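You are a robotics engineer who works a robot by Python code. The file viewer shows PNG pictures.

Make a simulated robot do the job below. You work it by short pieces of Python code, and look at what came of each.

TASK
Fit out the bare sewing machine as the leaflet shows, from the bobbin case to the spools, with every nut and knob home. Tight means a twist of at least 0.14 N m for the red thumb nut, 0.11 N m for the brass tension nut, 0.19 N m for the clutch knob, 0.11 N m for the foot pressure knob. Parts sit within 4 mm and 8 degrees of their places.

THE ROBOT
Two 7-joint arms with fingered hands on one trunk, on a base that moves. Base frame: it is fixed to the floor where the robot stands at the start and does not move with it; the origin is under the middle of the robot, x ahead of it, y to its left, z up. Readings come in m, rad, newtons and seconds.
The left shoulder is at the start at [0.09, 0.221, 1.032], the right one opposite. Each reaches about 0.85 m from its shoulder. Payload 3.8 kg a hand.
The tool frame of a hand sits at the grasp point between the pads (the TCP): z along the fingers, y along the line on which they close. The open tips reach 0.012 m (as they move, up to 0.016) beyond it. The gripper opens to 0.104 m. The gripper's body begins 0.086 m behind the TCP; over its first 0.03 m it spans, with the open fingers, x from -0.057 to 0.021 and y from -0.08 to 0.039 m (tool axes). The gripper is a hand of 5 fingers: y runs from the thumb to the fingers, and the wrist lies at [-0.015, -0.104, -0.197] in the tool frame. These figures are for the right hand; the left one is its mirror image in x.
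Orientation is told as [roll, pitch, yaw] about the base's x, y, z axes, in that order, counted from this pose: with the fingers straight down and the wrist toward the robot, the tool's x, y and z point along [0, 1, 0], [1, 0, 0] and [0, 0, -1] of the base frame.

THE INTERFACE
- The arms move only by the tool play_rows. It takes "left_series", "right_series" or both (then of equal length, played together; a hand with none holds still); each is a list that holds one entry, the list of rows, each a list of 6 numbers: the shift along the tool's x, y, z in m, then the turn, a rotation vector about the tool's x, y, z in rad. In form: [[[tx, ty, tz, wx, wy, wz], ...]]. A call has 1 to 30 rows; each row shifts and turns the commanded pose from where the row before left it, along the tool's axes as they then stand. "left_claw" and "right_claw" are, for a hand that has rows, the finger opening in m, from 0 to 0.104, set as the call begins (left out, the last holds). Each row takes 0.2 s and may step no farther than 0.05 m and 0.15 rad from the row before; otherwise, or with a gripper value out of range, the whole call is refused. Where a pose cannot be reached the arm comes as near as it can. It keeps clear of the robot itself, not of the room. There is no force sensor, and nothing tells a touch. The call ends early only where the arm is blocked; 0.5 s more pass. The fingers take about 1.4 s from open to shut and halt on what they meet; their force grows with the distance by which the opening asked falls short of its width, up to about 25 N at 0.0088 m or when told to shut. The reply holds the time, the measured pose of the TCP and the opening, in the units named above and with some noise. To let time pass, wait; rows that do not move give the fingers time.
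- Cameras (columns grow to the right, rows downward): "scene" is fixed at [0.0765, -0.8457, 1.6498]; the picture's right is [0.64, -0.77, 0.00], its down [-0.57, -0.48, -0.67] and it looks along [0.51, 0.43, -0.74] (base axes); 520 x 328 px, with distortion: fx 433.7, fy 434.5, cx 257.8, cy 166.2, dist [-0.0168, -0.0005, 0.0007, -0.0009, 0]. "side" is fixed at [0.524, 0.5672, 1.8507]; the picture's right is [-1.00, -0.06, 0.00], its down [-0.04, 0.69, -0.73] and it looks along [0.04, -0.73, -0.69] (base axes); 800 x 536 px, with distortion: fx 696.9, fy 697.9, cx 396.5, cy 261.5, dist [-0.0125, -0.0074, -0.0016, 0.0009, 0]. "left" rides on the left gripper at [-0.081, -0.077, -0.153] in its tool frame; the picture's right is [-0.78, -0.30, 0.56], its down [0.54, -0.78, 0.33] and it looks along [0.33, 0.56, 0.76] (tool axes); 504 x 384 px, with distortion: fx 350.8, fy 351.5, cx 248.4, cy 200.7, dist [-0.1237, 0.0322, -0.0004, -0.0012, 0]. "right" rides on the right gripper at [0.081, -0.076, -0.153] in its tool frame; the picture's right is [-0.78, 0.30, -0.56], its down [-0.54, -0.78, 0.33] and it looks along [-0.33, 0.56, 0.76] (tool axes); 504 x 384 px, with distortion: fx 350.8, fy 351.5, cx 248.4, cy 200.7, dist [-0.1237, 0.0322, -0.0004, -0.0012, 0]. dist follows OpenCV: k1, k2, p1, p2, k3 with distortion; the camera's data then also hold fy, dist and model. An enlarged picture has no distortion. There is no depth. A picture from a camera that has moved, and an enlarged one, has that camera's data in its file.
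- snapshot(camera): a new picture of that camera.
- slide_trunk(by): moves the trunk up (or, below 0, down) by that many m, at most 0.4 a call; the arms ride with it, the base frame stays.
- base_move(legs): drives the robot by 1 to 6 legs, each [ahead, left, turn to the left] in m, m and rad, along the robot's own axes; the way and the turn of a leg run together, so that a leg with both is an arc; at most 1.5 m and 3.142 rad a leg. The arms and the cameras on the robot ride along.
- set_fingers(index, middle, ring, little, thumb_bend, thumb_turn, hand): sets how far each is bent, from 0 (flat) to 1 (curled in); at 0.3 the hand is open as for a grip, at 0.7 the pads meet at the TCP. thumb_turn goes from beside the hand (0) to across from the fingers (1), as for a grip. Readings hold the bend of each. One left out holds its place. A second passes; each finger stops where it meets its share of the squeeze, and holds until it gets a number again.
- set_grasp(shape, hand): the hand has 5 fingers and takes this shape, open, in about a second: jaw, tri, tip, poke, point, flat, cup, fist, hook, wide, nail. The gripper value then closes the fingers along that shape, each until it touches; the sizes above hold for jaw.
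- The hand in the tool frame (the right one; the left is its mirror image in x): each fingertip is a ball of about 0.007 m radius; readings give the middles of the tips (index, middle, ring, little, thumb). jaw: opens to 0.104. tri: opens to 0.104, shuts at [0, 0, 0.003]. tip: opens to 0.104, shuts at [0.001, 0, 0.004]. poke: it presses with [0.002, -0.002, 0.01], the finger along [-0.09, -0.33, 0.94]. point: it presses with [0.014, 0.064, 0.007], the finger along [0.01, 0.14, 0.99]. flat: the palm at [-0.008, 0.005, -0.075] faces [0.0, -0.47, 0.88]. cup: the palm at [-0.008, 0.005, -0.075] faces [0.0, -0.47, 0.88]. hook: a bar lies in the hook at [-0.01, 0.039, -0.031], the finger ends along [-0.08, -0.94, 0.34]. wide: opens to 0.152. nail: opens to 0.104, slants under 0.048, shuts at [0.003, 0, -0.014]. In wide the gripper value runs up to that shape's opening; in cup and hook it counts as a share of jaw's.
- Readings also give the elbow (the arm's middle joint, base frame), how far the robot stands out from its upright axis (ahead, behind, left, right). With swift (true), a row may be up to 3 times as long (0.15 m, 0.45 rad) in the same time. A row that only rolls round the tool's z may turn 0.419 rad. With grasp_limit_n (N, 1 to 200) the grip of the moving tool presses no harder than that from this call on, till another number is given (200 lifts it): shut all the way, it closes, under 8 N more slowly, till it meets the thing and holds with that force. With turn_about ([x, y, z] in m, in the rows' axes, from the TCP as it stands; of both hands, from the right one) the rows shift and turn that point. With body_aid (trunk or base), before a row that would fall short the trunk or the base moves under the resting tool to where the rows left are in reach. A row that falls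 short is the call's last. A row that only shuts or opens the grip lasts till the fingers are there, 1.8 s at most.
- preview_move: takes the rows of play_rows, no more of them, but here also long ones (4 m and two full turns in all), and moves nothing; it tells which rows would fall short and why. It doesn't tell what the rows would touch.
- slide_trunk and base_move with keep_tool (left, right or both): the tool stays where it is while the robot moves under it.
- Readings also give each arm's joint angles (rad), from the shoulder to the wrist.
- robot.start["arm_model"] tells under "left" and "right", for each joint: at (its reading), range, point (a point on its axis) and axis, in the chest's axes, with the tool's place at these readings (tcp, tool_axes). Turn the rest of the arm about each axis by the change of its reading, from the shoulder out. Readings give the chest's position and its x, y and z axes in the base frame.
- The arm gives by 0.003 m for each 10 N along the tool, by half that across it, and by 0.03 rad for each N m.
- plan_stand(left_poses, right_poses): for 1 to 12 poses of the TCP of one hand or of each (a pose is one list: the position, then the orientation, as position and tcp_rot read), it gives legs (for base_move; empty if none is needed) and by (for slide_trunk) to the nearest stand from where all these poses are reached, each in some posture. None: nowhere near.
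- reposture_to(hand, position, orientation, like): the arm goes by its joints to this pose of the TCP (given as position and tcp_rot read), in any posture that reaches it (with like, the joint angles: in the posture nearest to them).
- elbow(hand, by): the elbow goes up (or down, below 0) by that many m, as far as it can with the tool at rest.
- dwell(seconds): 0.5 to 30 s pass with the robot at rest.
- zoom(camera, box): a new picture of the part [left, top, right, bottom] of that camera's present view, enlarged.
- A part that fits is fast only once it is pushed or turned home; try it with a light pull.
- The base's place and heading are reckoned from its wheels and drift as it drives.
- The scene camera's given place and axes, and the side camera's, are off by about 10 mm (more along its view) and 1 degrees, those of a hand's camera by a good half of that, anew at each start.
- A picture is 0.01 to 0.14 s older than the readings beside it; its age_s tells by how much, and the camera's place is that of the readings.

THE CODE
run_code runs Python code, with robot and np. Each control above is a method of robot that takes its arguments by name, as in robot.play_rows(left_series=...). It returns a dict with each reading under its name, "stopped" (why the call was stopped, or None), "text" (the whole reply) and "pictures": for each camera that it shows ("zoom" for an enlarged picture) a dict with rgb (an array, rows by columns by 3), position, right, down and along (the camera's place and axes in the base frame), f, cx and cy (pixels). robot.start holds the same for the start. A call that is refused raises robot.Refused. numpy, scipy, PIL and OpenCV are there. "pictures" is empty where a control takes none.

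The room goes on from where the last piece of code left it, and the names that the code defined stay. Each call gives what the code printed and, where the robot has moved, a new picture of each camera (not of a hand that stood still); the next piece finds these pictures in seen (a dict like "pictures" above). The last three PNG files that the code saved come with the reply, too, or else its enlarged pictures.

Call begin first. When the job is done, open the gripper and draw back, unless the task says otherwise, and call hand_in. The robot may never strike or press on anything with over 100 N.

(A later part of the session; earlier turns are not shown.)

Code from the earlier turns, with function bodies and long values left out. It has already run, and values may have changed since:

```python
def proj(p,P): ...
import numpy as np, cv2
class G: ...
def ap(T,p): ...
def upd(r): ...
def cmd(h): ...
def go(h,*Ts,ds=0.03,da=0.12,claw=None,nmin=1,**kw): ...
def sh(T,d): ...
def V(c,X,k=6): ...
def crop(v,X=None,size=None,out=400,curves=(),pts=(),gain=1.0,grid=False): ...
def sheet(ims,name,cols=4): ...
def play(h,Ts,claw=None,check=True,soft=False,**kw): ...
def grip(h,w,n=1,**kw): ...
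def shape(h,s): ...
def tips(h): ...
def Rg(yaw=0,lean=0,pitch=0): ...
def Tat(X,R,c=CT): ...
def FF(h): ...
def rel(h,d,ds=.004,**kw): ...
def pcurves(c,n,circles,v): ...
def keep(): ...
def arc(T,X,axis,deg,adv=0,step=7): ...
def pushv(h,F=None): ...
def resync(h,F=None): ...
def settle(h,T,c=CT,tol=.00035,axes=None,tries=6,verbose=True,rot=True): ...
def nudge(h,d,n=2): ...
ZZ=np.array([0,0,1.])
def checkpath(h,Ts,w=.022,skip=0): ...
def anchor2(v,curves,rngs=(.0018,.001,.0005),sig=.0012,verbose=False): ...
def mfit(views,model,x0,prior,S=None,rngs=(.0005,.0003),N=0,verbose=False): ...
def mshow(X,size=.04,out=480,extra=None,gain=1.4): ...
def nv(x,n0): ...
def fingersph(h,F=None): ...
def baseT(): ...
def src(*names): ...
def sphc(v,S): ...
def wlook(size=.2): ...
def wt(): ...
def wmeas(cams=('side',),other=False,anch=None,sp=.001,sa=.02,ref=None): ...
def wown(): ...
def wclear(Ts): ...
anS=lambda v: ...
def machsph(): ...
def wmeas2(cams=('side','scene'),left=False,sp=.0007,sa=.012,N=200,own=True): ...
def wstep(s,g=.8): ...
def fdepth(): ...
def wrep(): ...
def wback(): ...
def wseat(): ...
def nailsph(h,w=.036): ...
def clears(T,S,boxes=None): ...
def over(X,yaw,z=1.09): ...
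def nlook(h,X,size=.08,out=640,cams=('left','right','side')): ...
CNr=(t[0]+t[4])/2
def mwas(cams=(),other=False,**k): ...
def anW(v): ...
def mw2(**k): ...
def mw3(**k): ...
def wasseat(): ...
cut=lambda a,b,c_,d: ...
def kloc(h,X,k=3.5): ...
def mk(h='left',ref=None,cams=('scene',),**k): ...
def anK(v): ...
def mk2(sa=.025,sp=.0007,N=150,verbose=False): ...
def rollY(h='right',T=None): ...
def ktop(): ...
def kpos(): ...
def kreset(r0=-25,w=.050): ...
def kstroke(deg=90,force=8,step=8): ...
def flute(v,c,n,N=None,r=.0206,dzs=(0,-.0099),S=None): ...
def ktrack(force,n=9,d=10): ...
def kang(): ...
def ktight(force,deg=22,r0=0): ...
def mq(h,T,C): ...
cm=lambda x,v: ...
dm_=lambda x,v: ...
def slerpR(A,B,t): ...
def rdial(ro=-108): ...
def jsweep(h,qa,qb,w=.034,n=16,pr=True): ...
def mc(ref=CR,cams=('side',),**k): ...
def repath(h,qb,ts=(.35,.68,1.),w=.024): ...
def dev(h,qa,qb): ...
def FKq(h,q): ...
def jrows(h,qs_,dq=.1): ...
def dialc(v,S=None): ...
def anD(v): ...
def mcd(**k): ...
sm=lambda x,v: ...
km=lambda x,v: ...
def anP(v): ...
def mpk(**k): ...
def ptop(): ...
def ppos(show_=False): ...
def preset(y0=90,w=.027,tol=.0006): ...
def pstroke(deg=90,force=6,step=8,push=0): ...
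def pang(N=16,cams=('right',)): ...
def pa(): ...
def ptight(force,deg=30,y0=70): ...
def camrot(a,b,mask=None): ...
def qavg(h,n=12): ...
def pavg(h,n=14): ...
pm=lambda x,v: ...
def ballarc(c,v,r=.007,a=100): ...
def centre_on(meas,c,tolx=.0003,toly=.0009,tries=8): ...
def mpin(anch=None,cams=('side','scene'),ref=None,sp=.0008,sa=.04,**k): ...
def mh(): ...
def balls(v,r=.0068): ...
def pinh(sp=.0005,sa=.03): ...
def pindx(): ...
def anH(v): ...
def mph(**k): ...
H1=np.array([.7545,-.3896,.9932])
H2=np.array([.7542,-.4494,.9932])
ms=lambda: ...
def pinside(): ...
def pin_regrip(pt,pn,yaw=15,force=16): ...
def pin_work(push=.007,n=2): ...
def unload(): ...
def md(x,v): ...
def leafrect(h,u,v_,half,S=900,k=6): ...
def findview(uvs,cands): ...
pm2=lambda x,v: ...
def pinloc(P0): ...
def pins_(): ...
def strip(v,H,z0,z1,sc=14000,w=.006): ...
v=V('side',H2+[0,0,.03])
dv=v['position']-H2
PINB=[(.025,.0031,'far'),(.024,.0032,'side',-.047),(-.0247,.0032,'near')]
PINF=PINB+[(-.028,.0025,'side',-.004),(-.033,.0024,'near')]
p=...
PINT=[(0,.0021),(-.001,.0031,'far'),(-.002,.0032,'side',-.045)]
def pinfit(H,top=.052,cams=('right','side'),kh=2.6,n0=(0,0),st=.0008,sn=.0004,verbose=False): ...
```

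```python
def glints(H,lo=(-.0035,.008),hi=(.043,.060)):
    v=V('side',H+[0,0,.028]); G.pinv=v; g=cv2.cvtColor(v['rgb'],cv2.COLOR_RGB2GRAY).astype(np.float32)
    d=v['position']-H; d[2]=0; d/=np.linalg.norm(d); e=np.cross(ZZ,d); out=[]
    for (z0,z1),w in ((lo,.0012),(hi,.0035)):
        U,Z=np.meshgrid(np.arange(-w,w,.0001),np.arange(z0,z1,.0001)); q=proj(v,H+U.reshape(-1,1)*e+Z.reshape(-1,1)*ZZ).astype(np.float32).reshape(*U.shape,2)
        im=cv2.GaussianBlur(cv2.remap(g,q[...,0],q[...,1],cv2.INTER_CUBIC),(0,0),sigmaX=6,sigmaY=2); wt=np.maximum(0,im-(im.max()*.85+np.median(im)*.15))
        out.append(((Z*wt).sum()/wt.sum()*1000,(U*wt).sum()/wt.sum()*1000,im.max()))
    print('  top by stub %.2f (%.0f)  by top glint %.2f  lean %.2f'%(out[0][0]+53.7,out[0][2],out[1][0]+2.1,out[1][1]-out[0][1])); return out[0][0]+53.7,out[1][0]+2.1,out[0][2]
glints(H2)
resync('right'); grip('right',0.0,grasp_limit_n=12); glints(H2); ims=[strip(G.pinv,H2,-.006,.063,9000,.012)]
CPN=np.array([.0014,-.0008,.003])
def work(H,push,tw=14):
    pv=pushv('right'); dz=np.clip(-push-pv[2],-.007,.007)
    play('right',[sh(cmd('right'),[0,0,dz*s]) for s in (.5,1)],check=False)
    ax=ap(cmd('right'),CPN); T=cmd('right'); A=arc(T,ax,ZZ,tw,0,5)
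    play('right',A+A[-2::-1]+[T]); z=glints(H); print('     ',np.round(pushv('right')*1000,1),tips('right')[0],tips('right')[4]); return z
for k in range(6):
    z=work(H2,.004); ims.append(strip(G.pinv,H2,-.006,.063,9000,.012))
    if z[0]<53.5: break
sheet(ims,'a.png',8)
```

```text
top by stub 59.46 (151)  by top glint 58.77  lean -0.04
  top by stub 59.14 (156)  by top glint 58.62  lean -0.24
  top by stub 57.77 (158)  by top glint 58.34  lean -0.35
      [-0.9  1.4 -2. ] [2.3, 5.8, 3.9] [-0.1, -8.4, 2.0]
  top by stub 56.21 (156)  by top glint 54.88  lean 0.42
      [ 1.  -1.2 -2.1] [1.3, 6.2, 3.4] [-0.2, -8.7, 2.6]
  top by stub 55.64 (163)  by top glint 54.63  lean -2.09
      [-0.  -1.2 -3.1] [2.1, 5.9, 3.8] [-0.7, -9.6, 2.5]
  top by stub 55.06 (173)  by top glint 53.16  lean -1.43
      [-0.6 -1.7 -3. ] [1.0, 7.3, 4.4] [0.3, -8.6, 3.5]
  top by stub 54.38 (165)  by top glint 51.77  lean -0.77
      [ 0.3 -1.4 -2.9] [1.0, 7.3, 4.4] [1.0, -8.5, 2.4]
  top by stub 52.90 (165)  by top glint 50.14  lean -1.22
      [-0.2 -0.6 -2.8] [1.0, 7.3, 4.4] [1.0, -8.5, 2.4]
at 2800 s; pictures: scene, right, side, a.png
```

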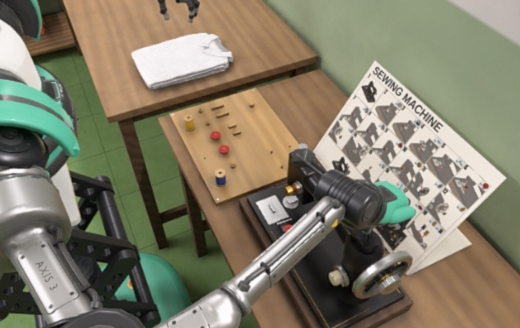

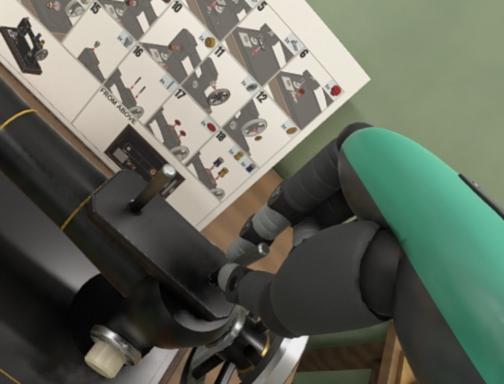

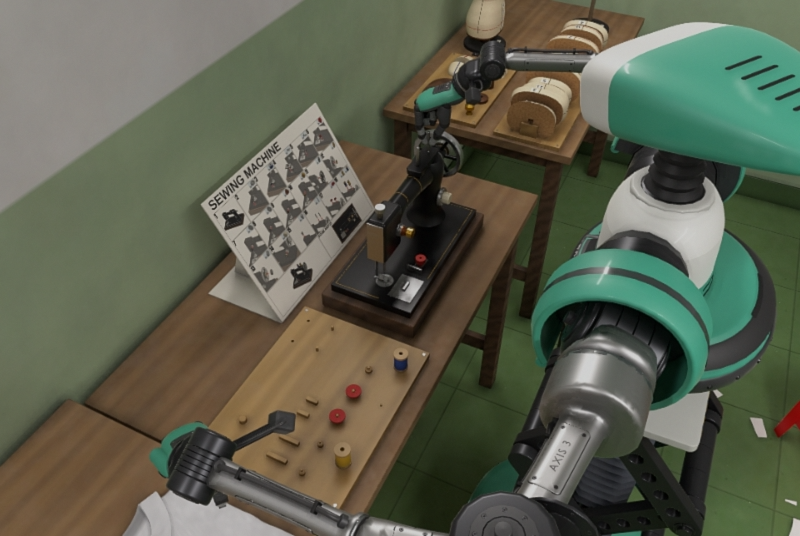

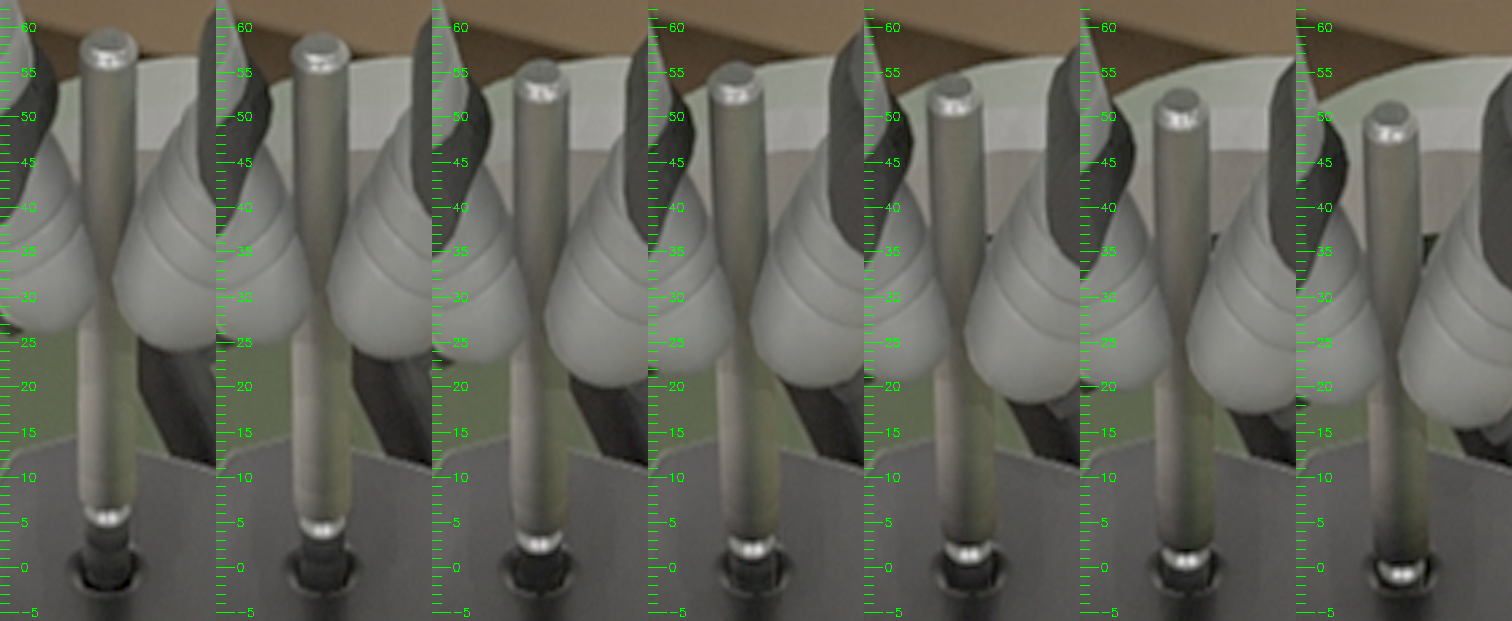

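```python
ims=[]
nudge('right',[-.0004,-.0015,0]); z=glints(H2); ims.append(strip(G.pinv,H2,-.006,.063,9000,.012)); print(np.round(pushv('right')*1000,1))
ims2=[crop(V('right',H2+[0,0,.026],2.6),H2+[0,0,.026],.07,620,gain=1.4)]
sheet(ims+ims2,'a.png',8); print(tips('right'))
```

```text
top by stub 52.95 (154)  by top glint 51.57  lean -0.21
[ 0.4 -0.7 -2.6]
[[1.0, 7.3, 4.4], [-8.1, -1.8, -58.2], [-25.9, -3.5, -65.5], [-37.0, -5.8, -70.2], [1.0, -8.5, 2.4]]
at 2801 s; pictures: scene, side, a.png
```

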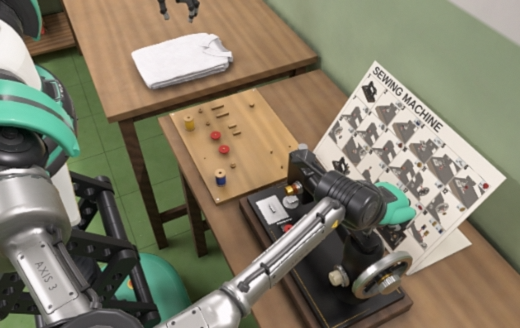

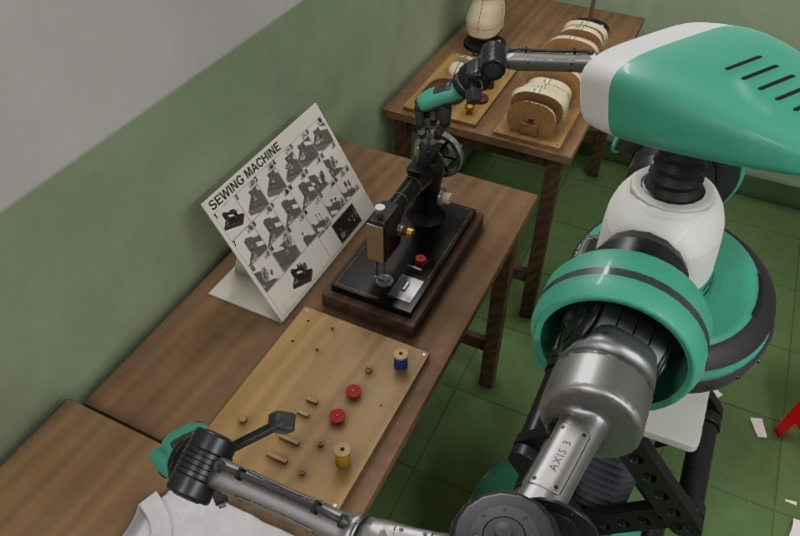

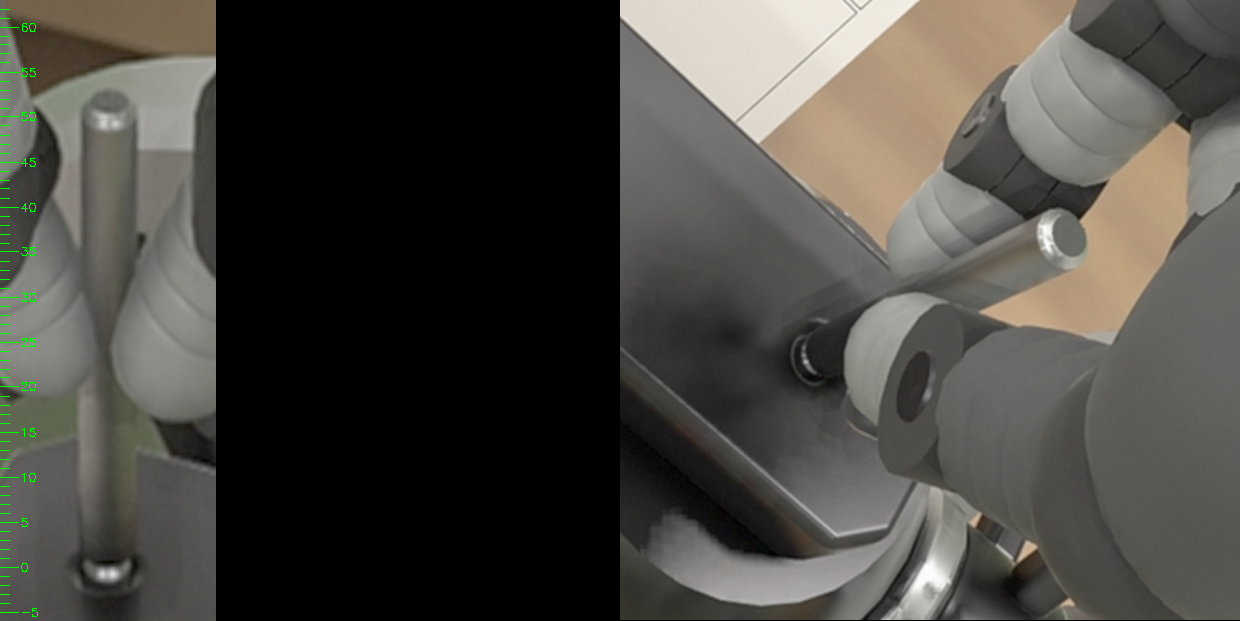

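```python
nudge('right',[0,-.0007,0]); z=glints(H2); ims=[strip(G.pinv,H2,-.006,.063,9000,.012)]
for k in range(4):
    z=work(H2,.0037); ims.append(strip(G.pinv,H2,-.006,.063,9000,.012))
    if z[0]<51.2 or z[2]<110: break
sheet(ims,'a.png',8)
```

```text
top by stub 52.92 (161)  by top glint 51.59  lean -0.05
  top by stub 52.14 (141)  by top glint 52.20  lean -0.10
      [-0.  -0.8 -3.4] [2.0, 7.1, 3.6] [-1.2, -7.8, 3.0]
  top by stub 51.39 (149)  by top glint 49.59  lean -0.75
      [ 0.5 -0.7 -3.6] [3.7, 7.0, 3.2] [0.2, -8.1, 2.5]
  top by stub 51.04 (111)  by top glint 49.30  lean 0.13
      [ 0.1  0.4 -1.5] [1.8, 7.3, 4.0] [1.2, -8.5, 2.9]
at 2808 s; pictures: scene, side, a.png
```

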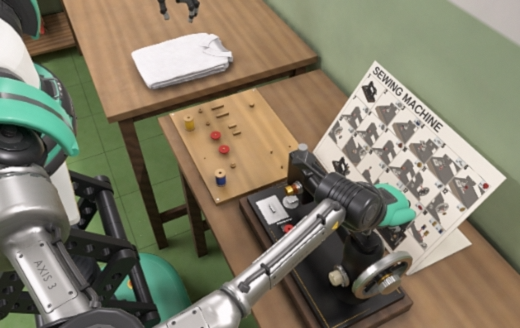

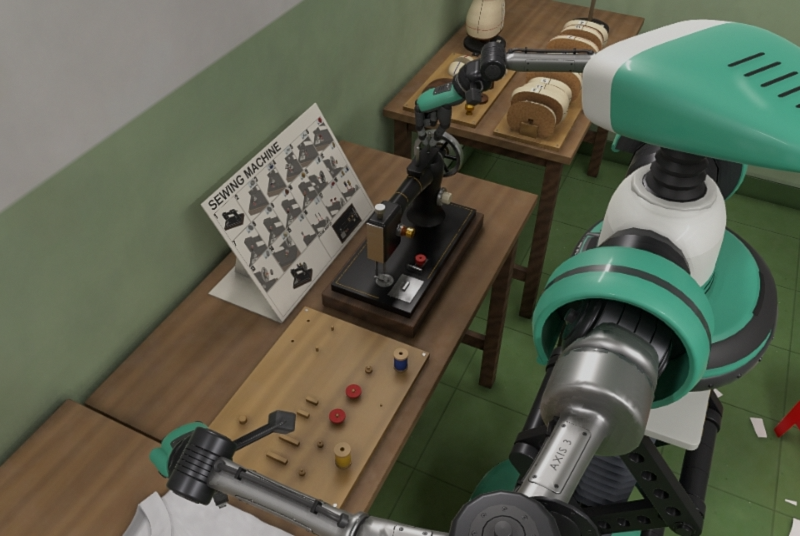

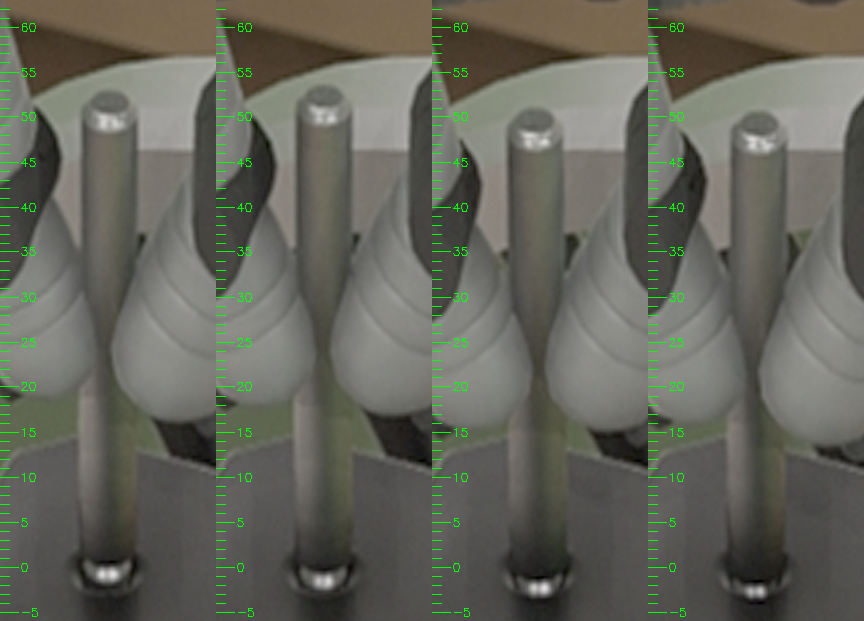

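```python
pv=pushv('right'); play('right',[sh(cmd('right'),-pv+[0,-.0005,0])],check=False); glints(H2); print(np.round(pushv('right')*1000,1)); ims=[strip(G.pinv,H2,-.006,.063,9000,.012)]
for k in range(2):
    play('right',[sh(cmd('right'),[0,0,.0009])]*2,check=False); glints(H2); print(np.round(pushv('right')*1000,1)); ims.append(strip(G.pinv,H2,-.006,.063,9000,.012))
upd(robot.dwell(seconds=1.5)); glints(H2); print(np.round(pushv('right')*1000,1)); ims.append(strip(G.pinv,H2,-.006,.063,9000,.012))
pv=pushv('right'); play('right',[sh(cmd('right'),-pv)],check=False)
grip('right',.02); upd(robot.dwell(seconds=.5)); resync('right'); glints(H2); ims.append(strip(G.pinv,H2,-.006,.063,9000,.012)); ims.append(strip(G.pinv,H1,-.006,.063,9000,.012))
sheet(ims,'a.png',8)
```

```text
top by stub 51.05 (111)  by top glint 49.75  lean 0.50
[ 0.5  0.  -0.8]
  top by stub 51.05 (109)  by top glint 49.65  lean 1.13
[ 0.7 -0.2  0.2]
  top by stub 51.05 (109)  by top glint 49.73  lean 1.03
[1.  0.2 0.3]
  top by stub 51.06 (102)  by top glint 49.69  lean 1.15
[1.3 0.  0.7]
  top by stub 51.09 (93)  by top glint 50.22  lean 2.55
at 2814 s; pictures: scene, right, side, a.png
```

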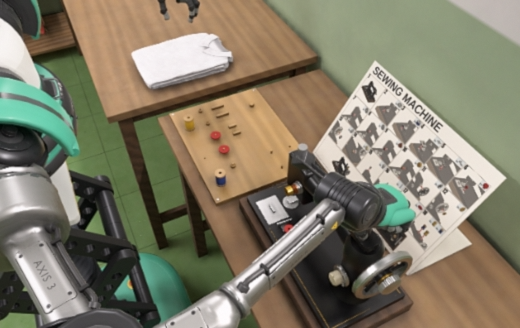

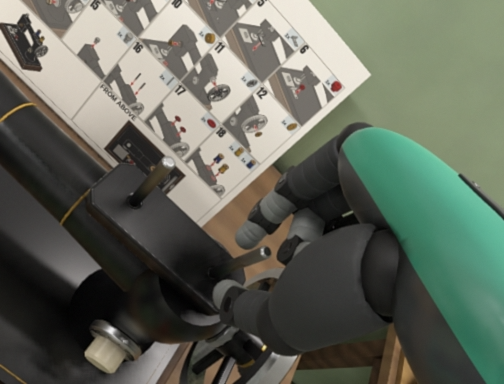

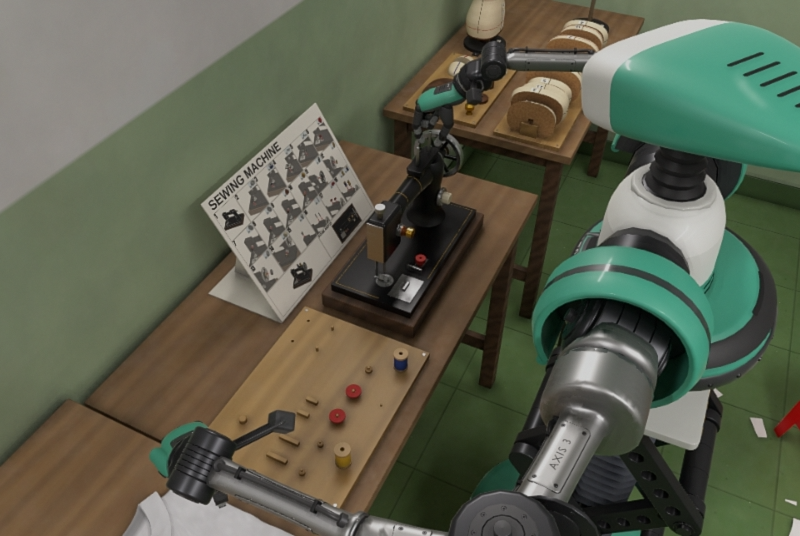

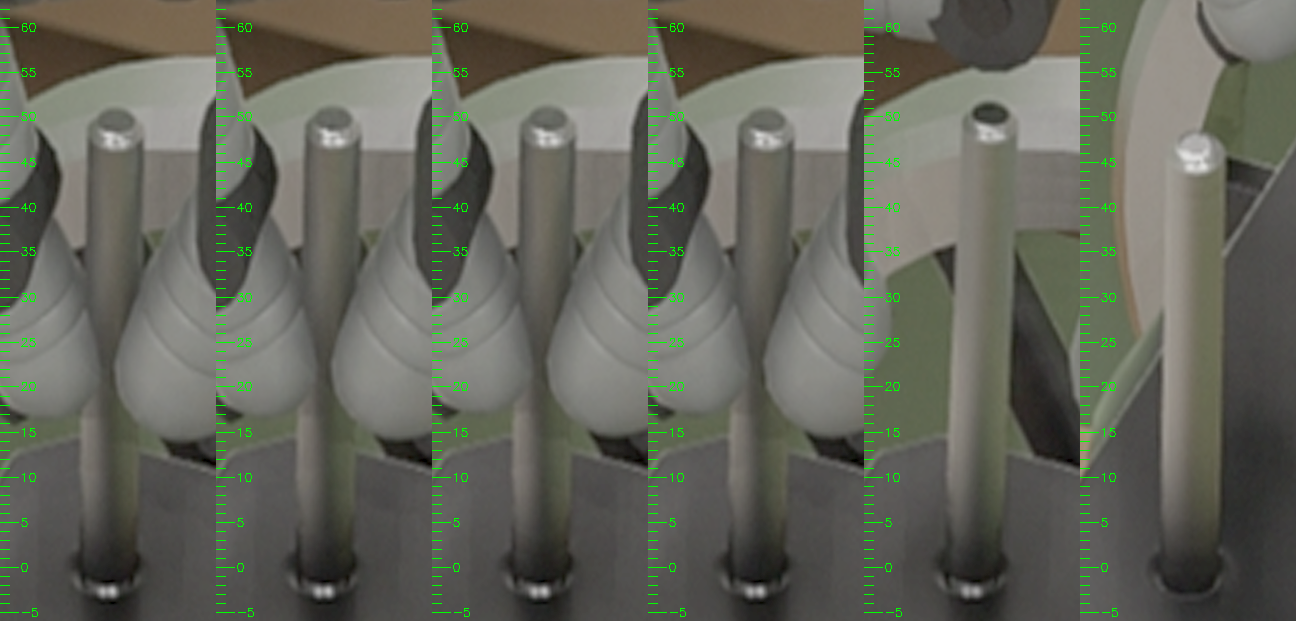

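```python
def straighten(H,ytop,yaw=12,tries=4):
    "ytop: apparent top height that the pin has when upright"
    for k in range(tries):
        v=glints(H); x=pinlean(H); dy=(ytop-v[1])/.675
        print('   lean X %.2f Y %.2f'%(x,dy))
        if abs(x)<.6 and abs(dy)<1.0: break
        nudge('right',np.array([-x,-dy,0])*.0006)
def pinlean(H):
    v=G.pinv; S=fingersph('right') if np.linalg.norm(FF('right')[:3,3]-H)<.2 else None
    x=mfit([v],lambda x,v:pcurves(np.r_[x[0],H[1],H[2]+.026],np.r_[x[1]*50,0,1],[(.022,.0032,'side',-.044)],v),[H[0],0],[.0008,.0005],S,N=200); return x[1]*50*51
X=H2+[-.0015,0,.038]
T=Tat(X,Rg(12),CPN); go('right',T,ds=.003,da=.04); settle('right',T,c=CPN,tol=.0006,tries=3)
grip('right',0.0,grasp_limit_n=4); straighten(H2,50.9)
grip('right',.0075); glints(H2); print(pinlean(H2)); grip('right',.018); glints(H2); print(pinlean(H2))
sheet([strip(G.pinv,H2,-.006,.063,9000,.012)],'a.png')
```

```text
settled 3 [ 0.45 -0.38 -0.43] [-0.04  0.13  0.09]
  top by stub 51.08 (103)  by top glint 50.49  lean 2.16
   lean X -2.78 Y 0.60
  top by stub 51.08 (96)  by top glint 50.52  lean 2.00
   lean X -2.34 Y 0.57
  top by stub 51.12 (120)  by top glint 51.64  lean -0.61
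   lean X -0.24 Y -1.09
  top by stub 51.16 (117)  by top glint 52.07  lean -1.17
   lean X 0.46 Y -1.73
  top by stub 51.08 (114)  by top glint 50.36  lean -0.56
0.36583318696483824
  top by stub 51.08 (113)  by top glint 50.54  lean -0.74
0.41962223765548645
at 2823 s; pictures: scene, right, side, a.png
```

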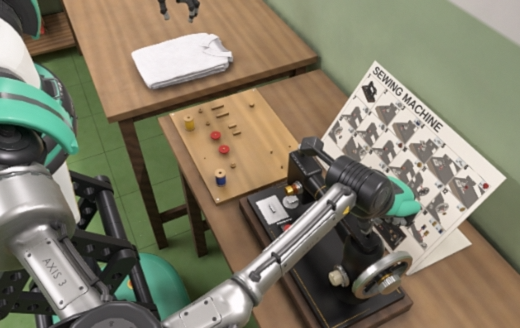

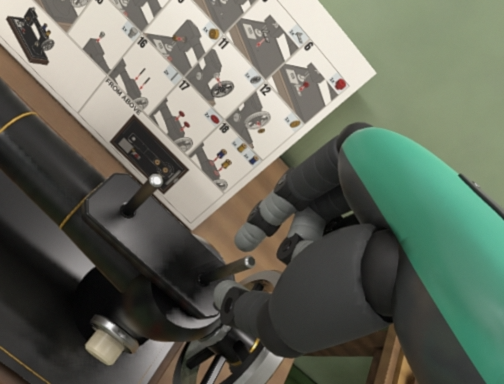

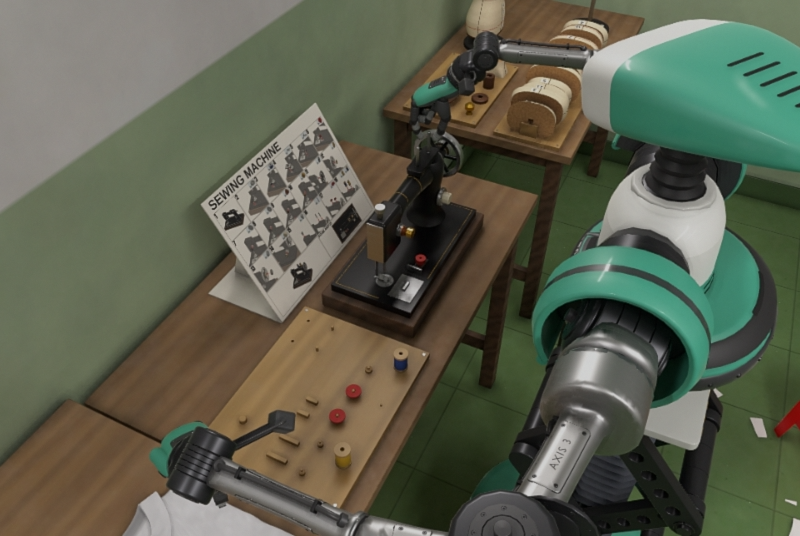

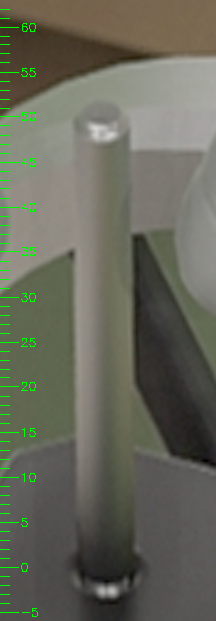

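```python
G.box.append(([.751,-.453,.99],[.758,-.446,1.046]))
X=H1+[-.0005,.0004,.026]; T=Tat(X,Rg(12),CPN)
go('right',sh(cmd('right'),[0,0,.04]),sh(T,[0,0,.045]),ds=.012,claw=.022); settle('right',sh(T,[0,0,.045]),c=CPN,tol=.0008,tries=2)
go('right',T,ds=.006); settle('right',T,c=CPN,tol=.0006,tries=4)
G.H=H1; glints(H1); ims=[strip(G.pinv,H1,-.006,.063,9000,.012)]
grip('right',0.0,grasp_limit_n=12); glints(H1); print(pinlean(H1),tips('right')[0],tips('right')[4],np.round(pushv('right')*1000,1)); ims.append(strip(G.pinv,H1,-.006,.063,9000,.012))
z00=ap(cmd('right'),CPN)[2]
for k in range(2):
    z=work(H1,-.0022); ims.append(strip(G.pinv,H1,-.006,.063,9000,.012)); print('   cmd up',(ap(cmd('right'),CPN)[2]-z00)*1000)
    if z[2]>100 or z[1]>50: break
sheet(ims,'a.png',8)
```

```text
settled 1 [ 0.25  0.02 -0.18] [-0.03  0.12  0.18]
settled 0 [ 0.17 -0.17  0.4 ] [-0.03  0.15  0.2 ]
  top by stub 61.26 (52)  by top glint 46.65  lean 1.85
  top by stub 61.24 (52)  by top glint 47.00  lean 1.91
-1.1187311610850603 [1.1, 7.8, 3.6] [-0.4, -7.7, 1.8] [-0.8  0.4 -1.3]
  top by stub 61.33 (45)  by top glint 46.76  lean 0.38
      [-0.3  0.5  2.6] [2.9, 7.7, 3.6] [-0.4, -7.7, 1.8]
   cmd up 3.495153746272184
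  top by stub 61.34 (40)  by top glint 46.07  lean -0.57
      [ 0.2 -0.4  1.6] [2.9, 7.7, 3.6] [-0.1, -8.2, 1.8]
   cmd up 3.142284901874959
at 2834 s; pictures: scene, right, side, a.png
```

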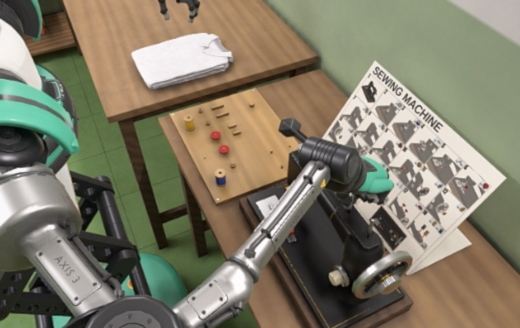

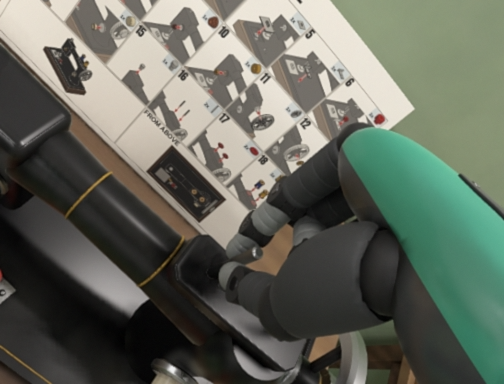

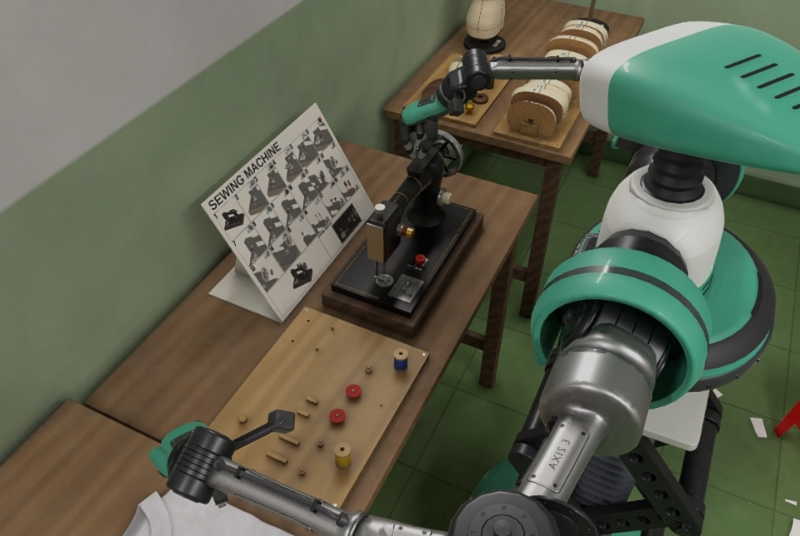

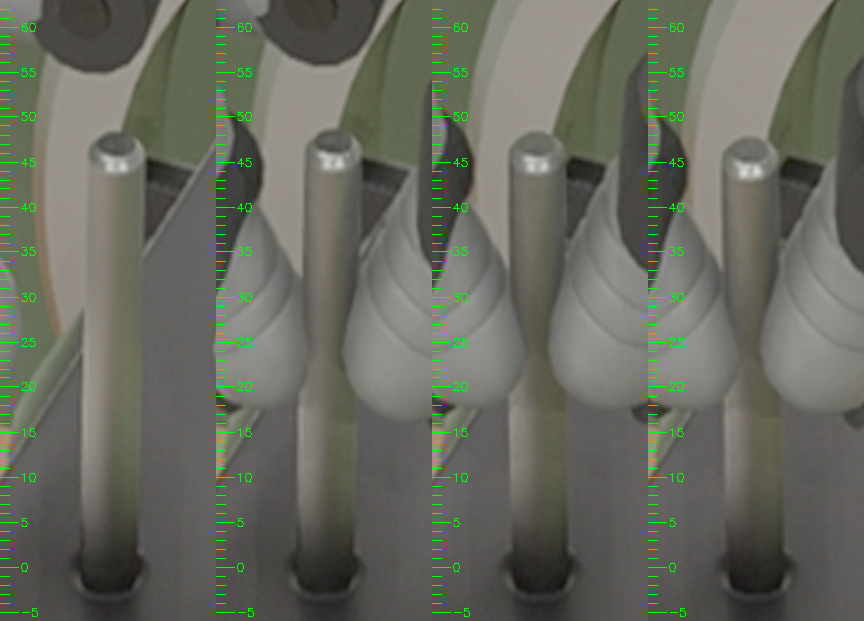

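```python
nudge('right',[0,-.0008,0]); grip('right',0.0,grasp_limit_n=16); ims=[]
for pl in (.004,.005,.006):
    z=work(H1,-pl); ims.append(strip(G.pinv,H1,-.006,.063,9000,.012)); print('   cmd up',(ap(cmd('right'),CPN)[2]-z00)*1000)
    if z[2]>100 or z[1]>48.5: break
sheet(ims,'a.png',8)
```

```text
top by stub 61.27 (48)  by top glint 49.08  lean 0.53
      [-0.   0.6  4. ] [2.0, 7.2, 4.8] [2.3, -8.4, 1.6]
   cmd up 6.474186133844206
at 2837 s; pictures: scene, side, a.png
```

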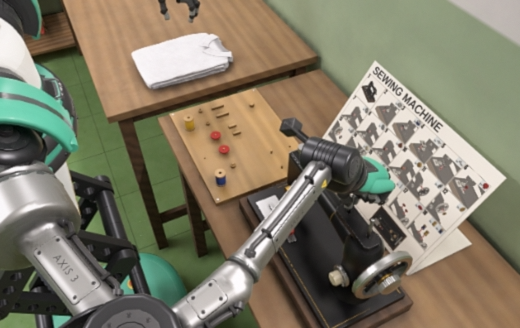

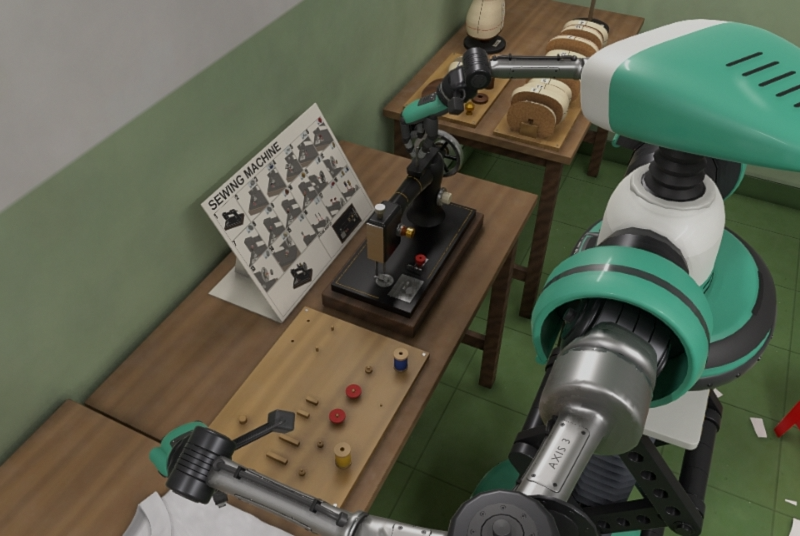

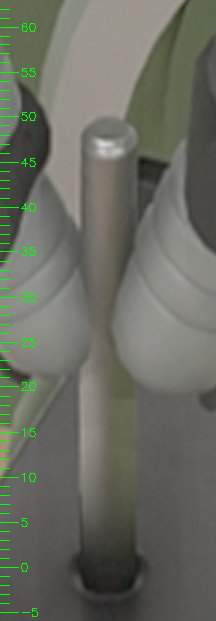

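```python
ims=[]
for k in range(5):
    z=work(H1,-.004); ims.append(strip(G.pinv,H1,-.006,.063,9000,.012)); print('   cmd up',(ap(cmd('right'),CPN)[2]-z00)*1000)
    if z[2]>85 or z[1]>52: break
sheet(ims,'a.png',8)
```

```text
top by stub 61.34 (51)  by top glint 49.06  lean 0.80
      [-0.1 -0.2  2.7] [2.0, 7.2, 4.8] [1.0, -7.9, 1.9]
   cmd up 6.42723921951438
  top by stub 61.27 (51)  by top glint 49.33  lean 0.42
      [-0.8 -0.3  2.6] [1.6, 6.6, 3.9] [-0.2, -7.7, 2.2]
   cmd up 7.77348845571435
  top by stub 61.23 (50)  by top glint 50.44  lean 0.24
      [-0.2  0.4  3.6] [1.7, 6.4, 4.4] [-0.2, -7.7, 2.2]
   cmd up 9.21354025841703
  top by stub 50.76 (100)  by top glint 50.87  lean -0.48
      [0.3 0.8 2.9] [1.7, 6.4, 4.4] [1.1, -7.5, 3.3]
   cmd up 9.568371513579699
at 2845 s; pictures: scene, right, side, a.png
```

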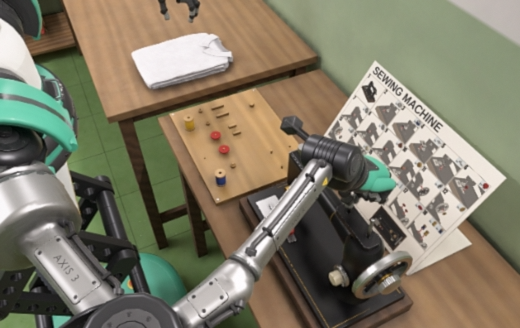

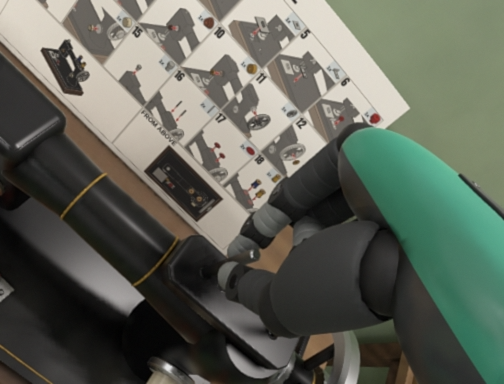

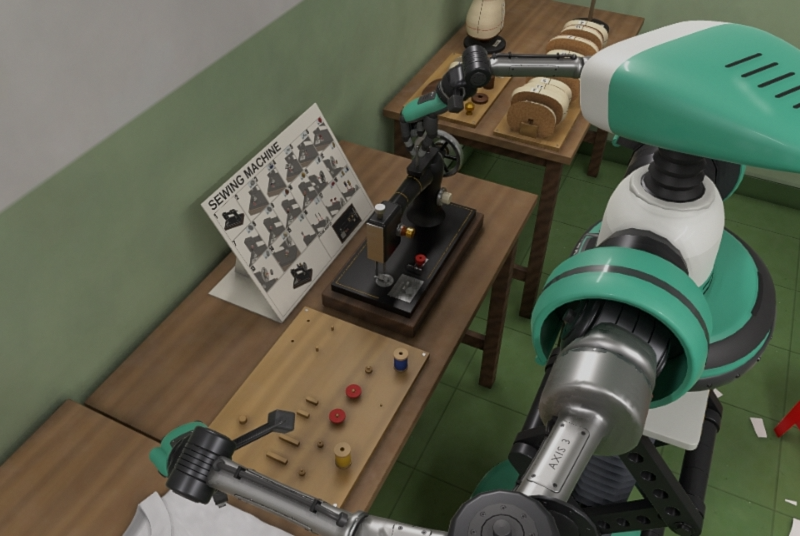

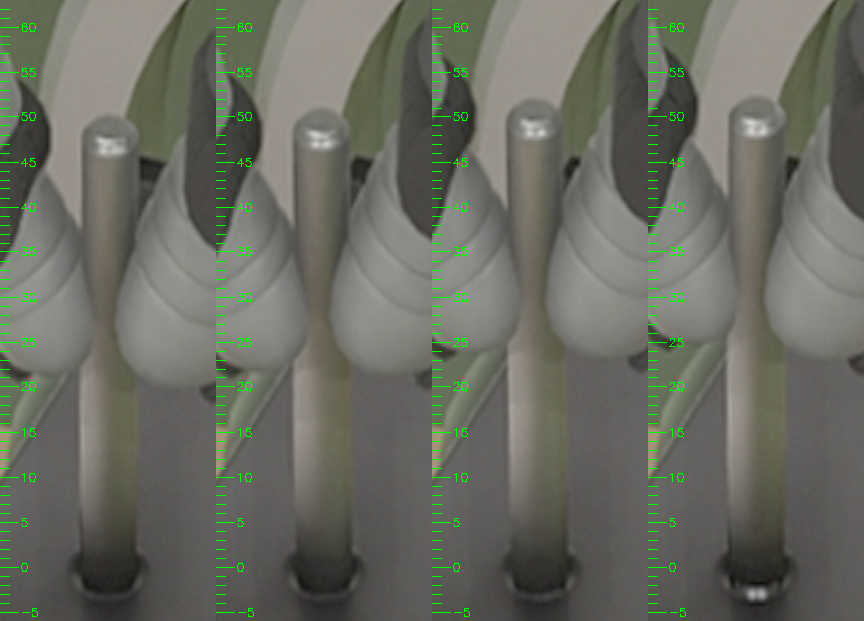

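```python
unload(); grip('right',0.0,grasp_limit_n=4); straighten(H1,50.8)
grip('right',.0075); glints(H1); print(pinlean(H1)); grip('right',.02); glints(H1); print(pinlean(H1))
resync('right'); rel('right',[0,0,.045],ds=.008); go('right',Tat([.74,-.25,1.10],Rg(20)),claw=.03)
ims=[]
def pin3(H,top=.051):
    vs=[V(c,H+[0,0,.025]) for c in ('side','scene')]
    def md(x,v):
        n=nv(np.r_[0,0,0,x[1:3]],ZZ); return pcurves(H+n*x[0],n,PINT,v)
    x=mfit(vs,md,[top,0,0],[.0008,.0004,.0004],None,N=400,verbose=True); n=nv(np.r_[0,0,0,x[1:3]],ZZ); print('top',round(x[0]*1000,2),np.round(n,3),round(np.degrees(np.arccos(n[2])),1)); return H+n*x[0],n
PT1,PN1=pin3(H1); ims+=mshow(H1+[0,0,.025],.065,480); PT2,PN2=pin3(H2); ims+=mshow(H2+[0,0,.025],.065,480); sheet(ims,'a.png',4)
```

```text
top by stub 50.77 (117)  by top glint 50.28  lean 0.05
   lean X -0.39 Y 0.77
  top by stub 50.77 (116)  by top glint 50.31  lean 0.14
-0.7833537370616158
  top by stub 50.76 (116)  by top glint 50.24  lean 0.16
-0.7640401737475281
  fit [ 0.0504 -0.0002  0.0005] [(18, 41, 0.2), (87, 147, 0.1)]
top 50.43 [-0.009  0.026  1.   ] 1.6
  fit [0.0513 0.0001 0.0008] [(106, 141, 0.09), (69, 139, 0.15)]
top 51.28 [0.004 0.038 0.999] 2.2
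at 2852 s; pictures: scene, right, side, a.png
```

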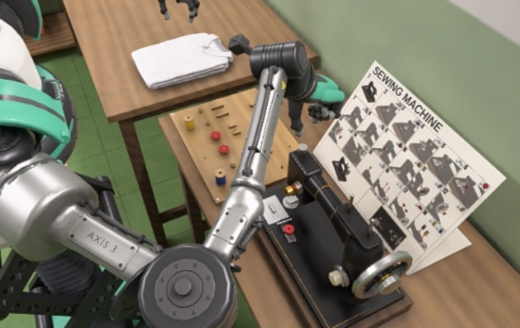

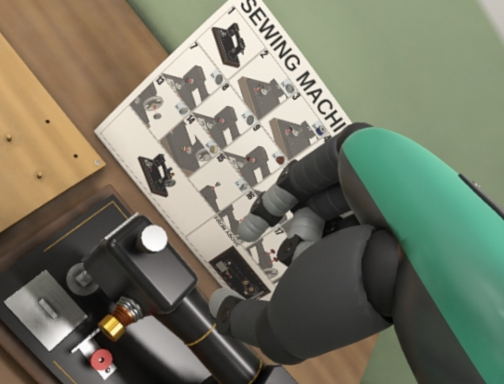

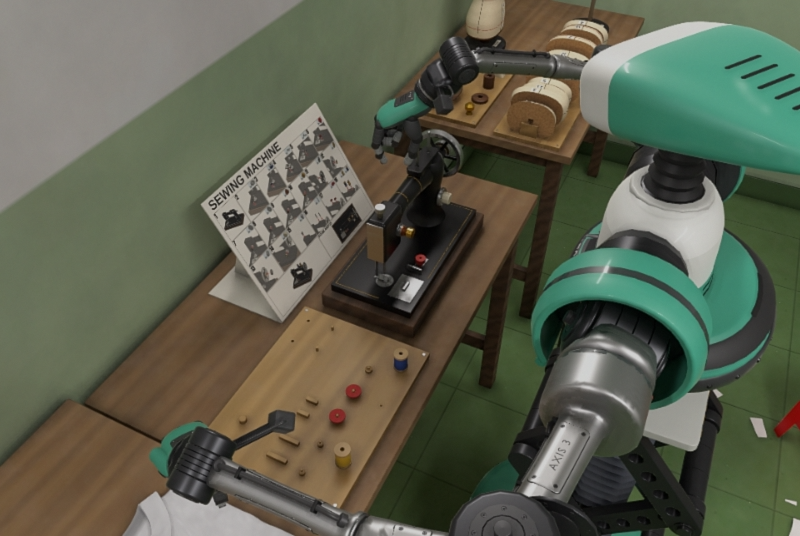

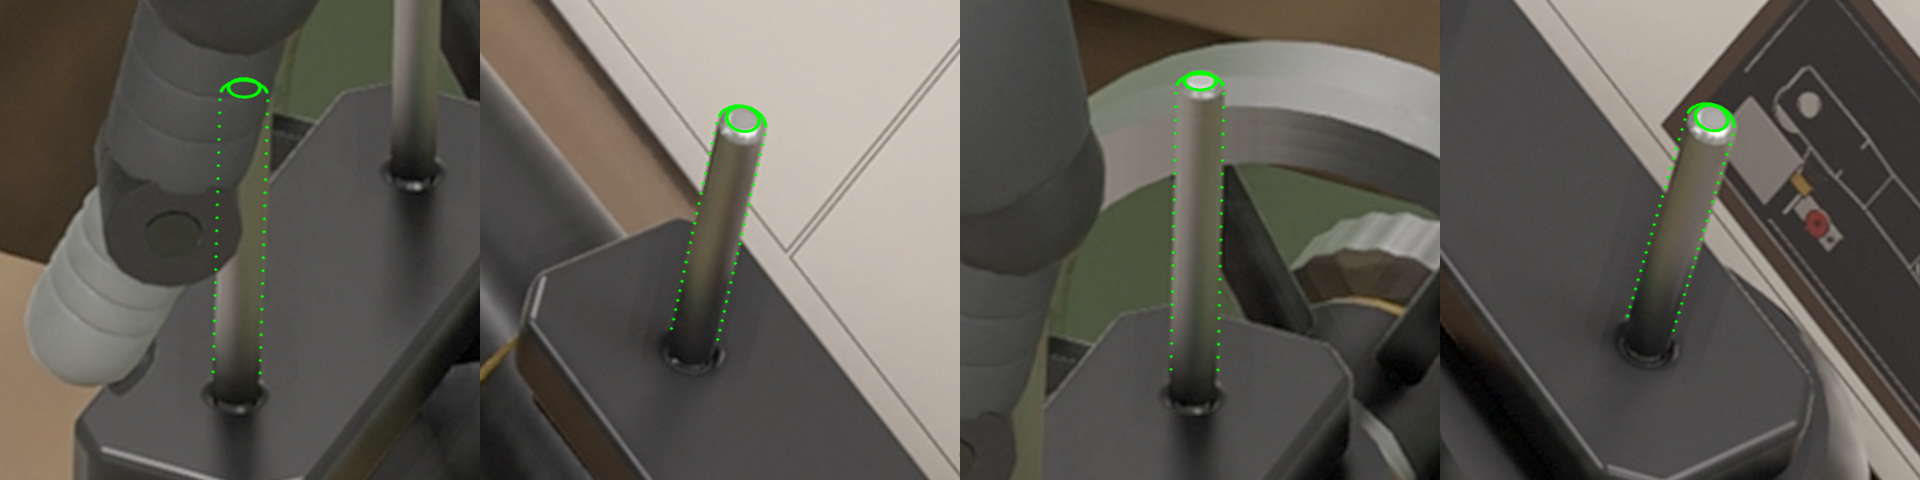

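```python
keep(); shape('right','nail'); grip('right',.034,grasp_limit_n=5); print(tips('right')); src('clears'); print(CNr)
FE=[np.array([.6781,.0504,.7863]),np.array([.6782,.1119,.7863])]
CF=np.array([.002,-.0007,-.0145+.0049])
for i in (0,1):
  for yw in (30,45,60,75):
    T=Tat(FE[i],Rg(yw),CF); print(i,yw,end=' '); checkpath('right',[Tat([.70,-.05,1.06],Rg(45)),sh(T,[0,0,.1]),sh(T,[0,0,.03])],.034)
for H in (H1,H2):
  for yw in (0,15,30,45,60):
    for ln in (0,-8,8):
        T=Tat(H+[0,0,.004],Rg(yw,ln),CF); S=nailsph('right',.03); W_=ap(T,S[:,:3]); 
        o=H2 if H is H1 else H1
        dpin=lambda H_:np.min(np.linalg.norm(W_-np.c_[np.tile(H_[:2],(len(W_),1)),np.clip(W_[:,2],H_[2],H_[2]+.051)],axis=1)-S[:,3]-.0032)
        print(yw,ln,'own %.1f other %.1f'%(dpin(H)*1000,dpin(o)*1000),end=' | ')
    print()
```

```text
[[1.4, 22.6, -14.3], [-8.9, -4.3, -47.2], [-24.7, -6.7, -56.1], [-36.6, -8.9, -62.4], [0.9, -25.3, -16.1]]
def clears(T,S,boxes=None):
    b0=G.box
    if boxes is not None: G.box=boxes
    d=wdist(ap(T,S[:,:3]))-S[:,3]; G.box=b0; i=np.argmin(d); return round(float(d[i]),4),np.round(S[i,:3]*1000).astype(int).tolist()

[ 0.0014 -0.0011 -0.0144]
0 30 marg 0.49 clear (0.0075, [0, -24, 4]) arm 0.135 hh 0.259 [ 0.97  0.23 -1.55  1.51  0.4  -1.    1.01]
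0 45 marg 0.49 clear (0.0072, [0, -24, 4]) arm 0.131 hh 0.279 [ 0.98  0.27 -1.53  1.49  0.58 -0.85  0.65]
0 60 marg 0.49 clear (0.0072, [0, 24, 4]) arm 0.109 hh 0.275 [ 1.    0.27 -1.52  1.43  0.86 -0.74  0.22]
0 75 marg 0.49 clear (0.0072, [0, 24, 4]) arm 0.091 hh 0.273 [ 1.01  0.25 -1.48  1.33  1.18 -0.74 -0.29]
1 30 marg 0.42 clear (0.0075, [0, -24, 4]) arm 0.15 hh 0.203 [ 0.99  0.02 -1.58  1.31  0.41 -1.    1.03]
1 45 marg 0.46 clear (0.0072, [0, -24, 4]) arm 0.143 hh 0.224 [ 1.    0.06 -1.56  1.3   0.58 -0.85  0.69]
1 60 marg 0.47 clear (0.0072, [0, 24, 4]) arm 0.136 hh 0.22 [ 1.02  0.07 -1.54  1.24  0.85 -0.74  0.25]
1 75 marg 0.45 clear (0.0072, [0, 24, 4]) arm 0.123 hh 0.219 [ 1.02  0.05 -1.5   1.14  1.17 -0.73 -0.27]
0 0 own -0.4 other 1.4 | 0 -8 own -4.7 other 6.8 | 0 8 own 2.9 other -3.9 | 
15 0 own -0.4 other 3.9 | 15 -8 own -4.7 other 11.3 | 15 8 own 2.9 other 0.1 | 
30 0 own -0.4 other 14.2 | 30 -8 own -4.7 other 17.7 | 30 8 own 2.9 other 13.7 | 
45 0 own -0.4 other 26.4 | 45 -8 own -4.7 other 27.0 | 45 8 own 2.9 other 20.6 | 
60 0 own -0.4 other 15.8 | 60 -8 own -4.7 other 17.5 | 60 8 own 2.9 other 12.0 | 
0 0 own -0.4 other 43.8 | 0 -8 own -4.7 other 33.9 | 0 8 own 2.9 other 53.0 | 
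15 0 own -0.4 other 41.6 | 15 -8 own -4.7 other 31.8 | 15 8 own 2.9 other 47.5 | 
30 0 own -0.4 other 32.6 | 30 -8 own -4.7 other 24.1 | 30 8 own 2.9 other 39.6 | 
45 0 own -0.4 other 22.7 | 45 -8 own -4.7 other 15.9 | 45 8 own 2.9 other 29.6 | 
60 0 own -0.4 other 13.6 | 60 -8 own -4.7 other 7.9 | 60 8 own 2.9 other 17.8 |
at 2855 s; pictures: scene, right, side
```

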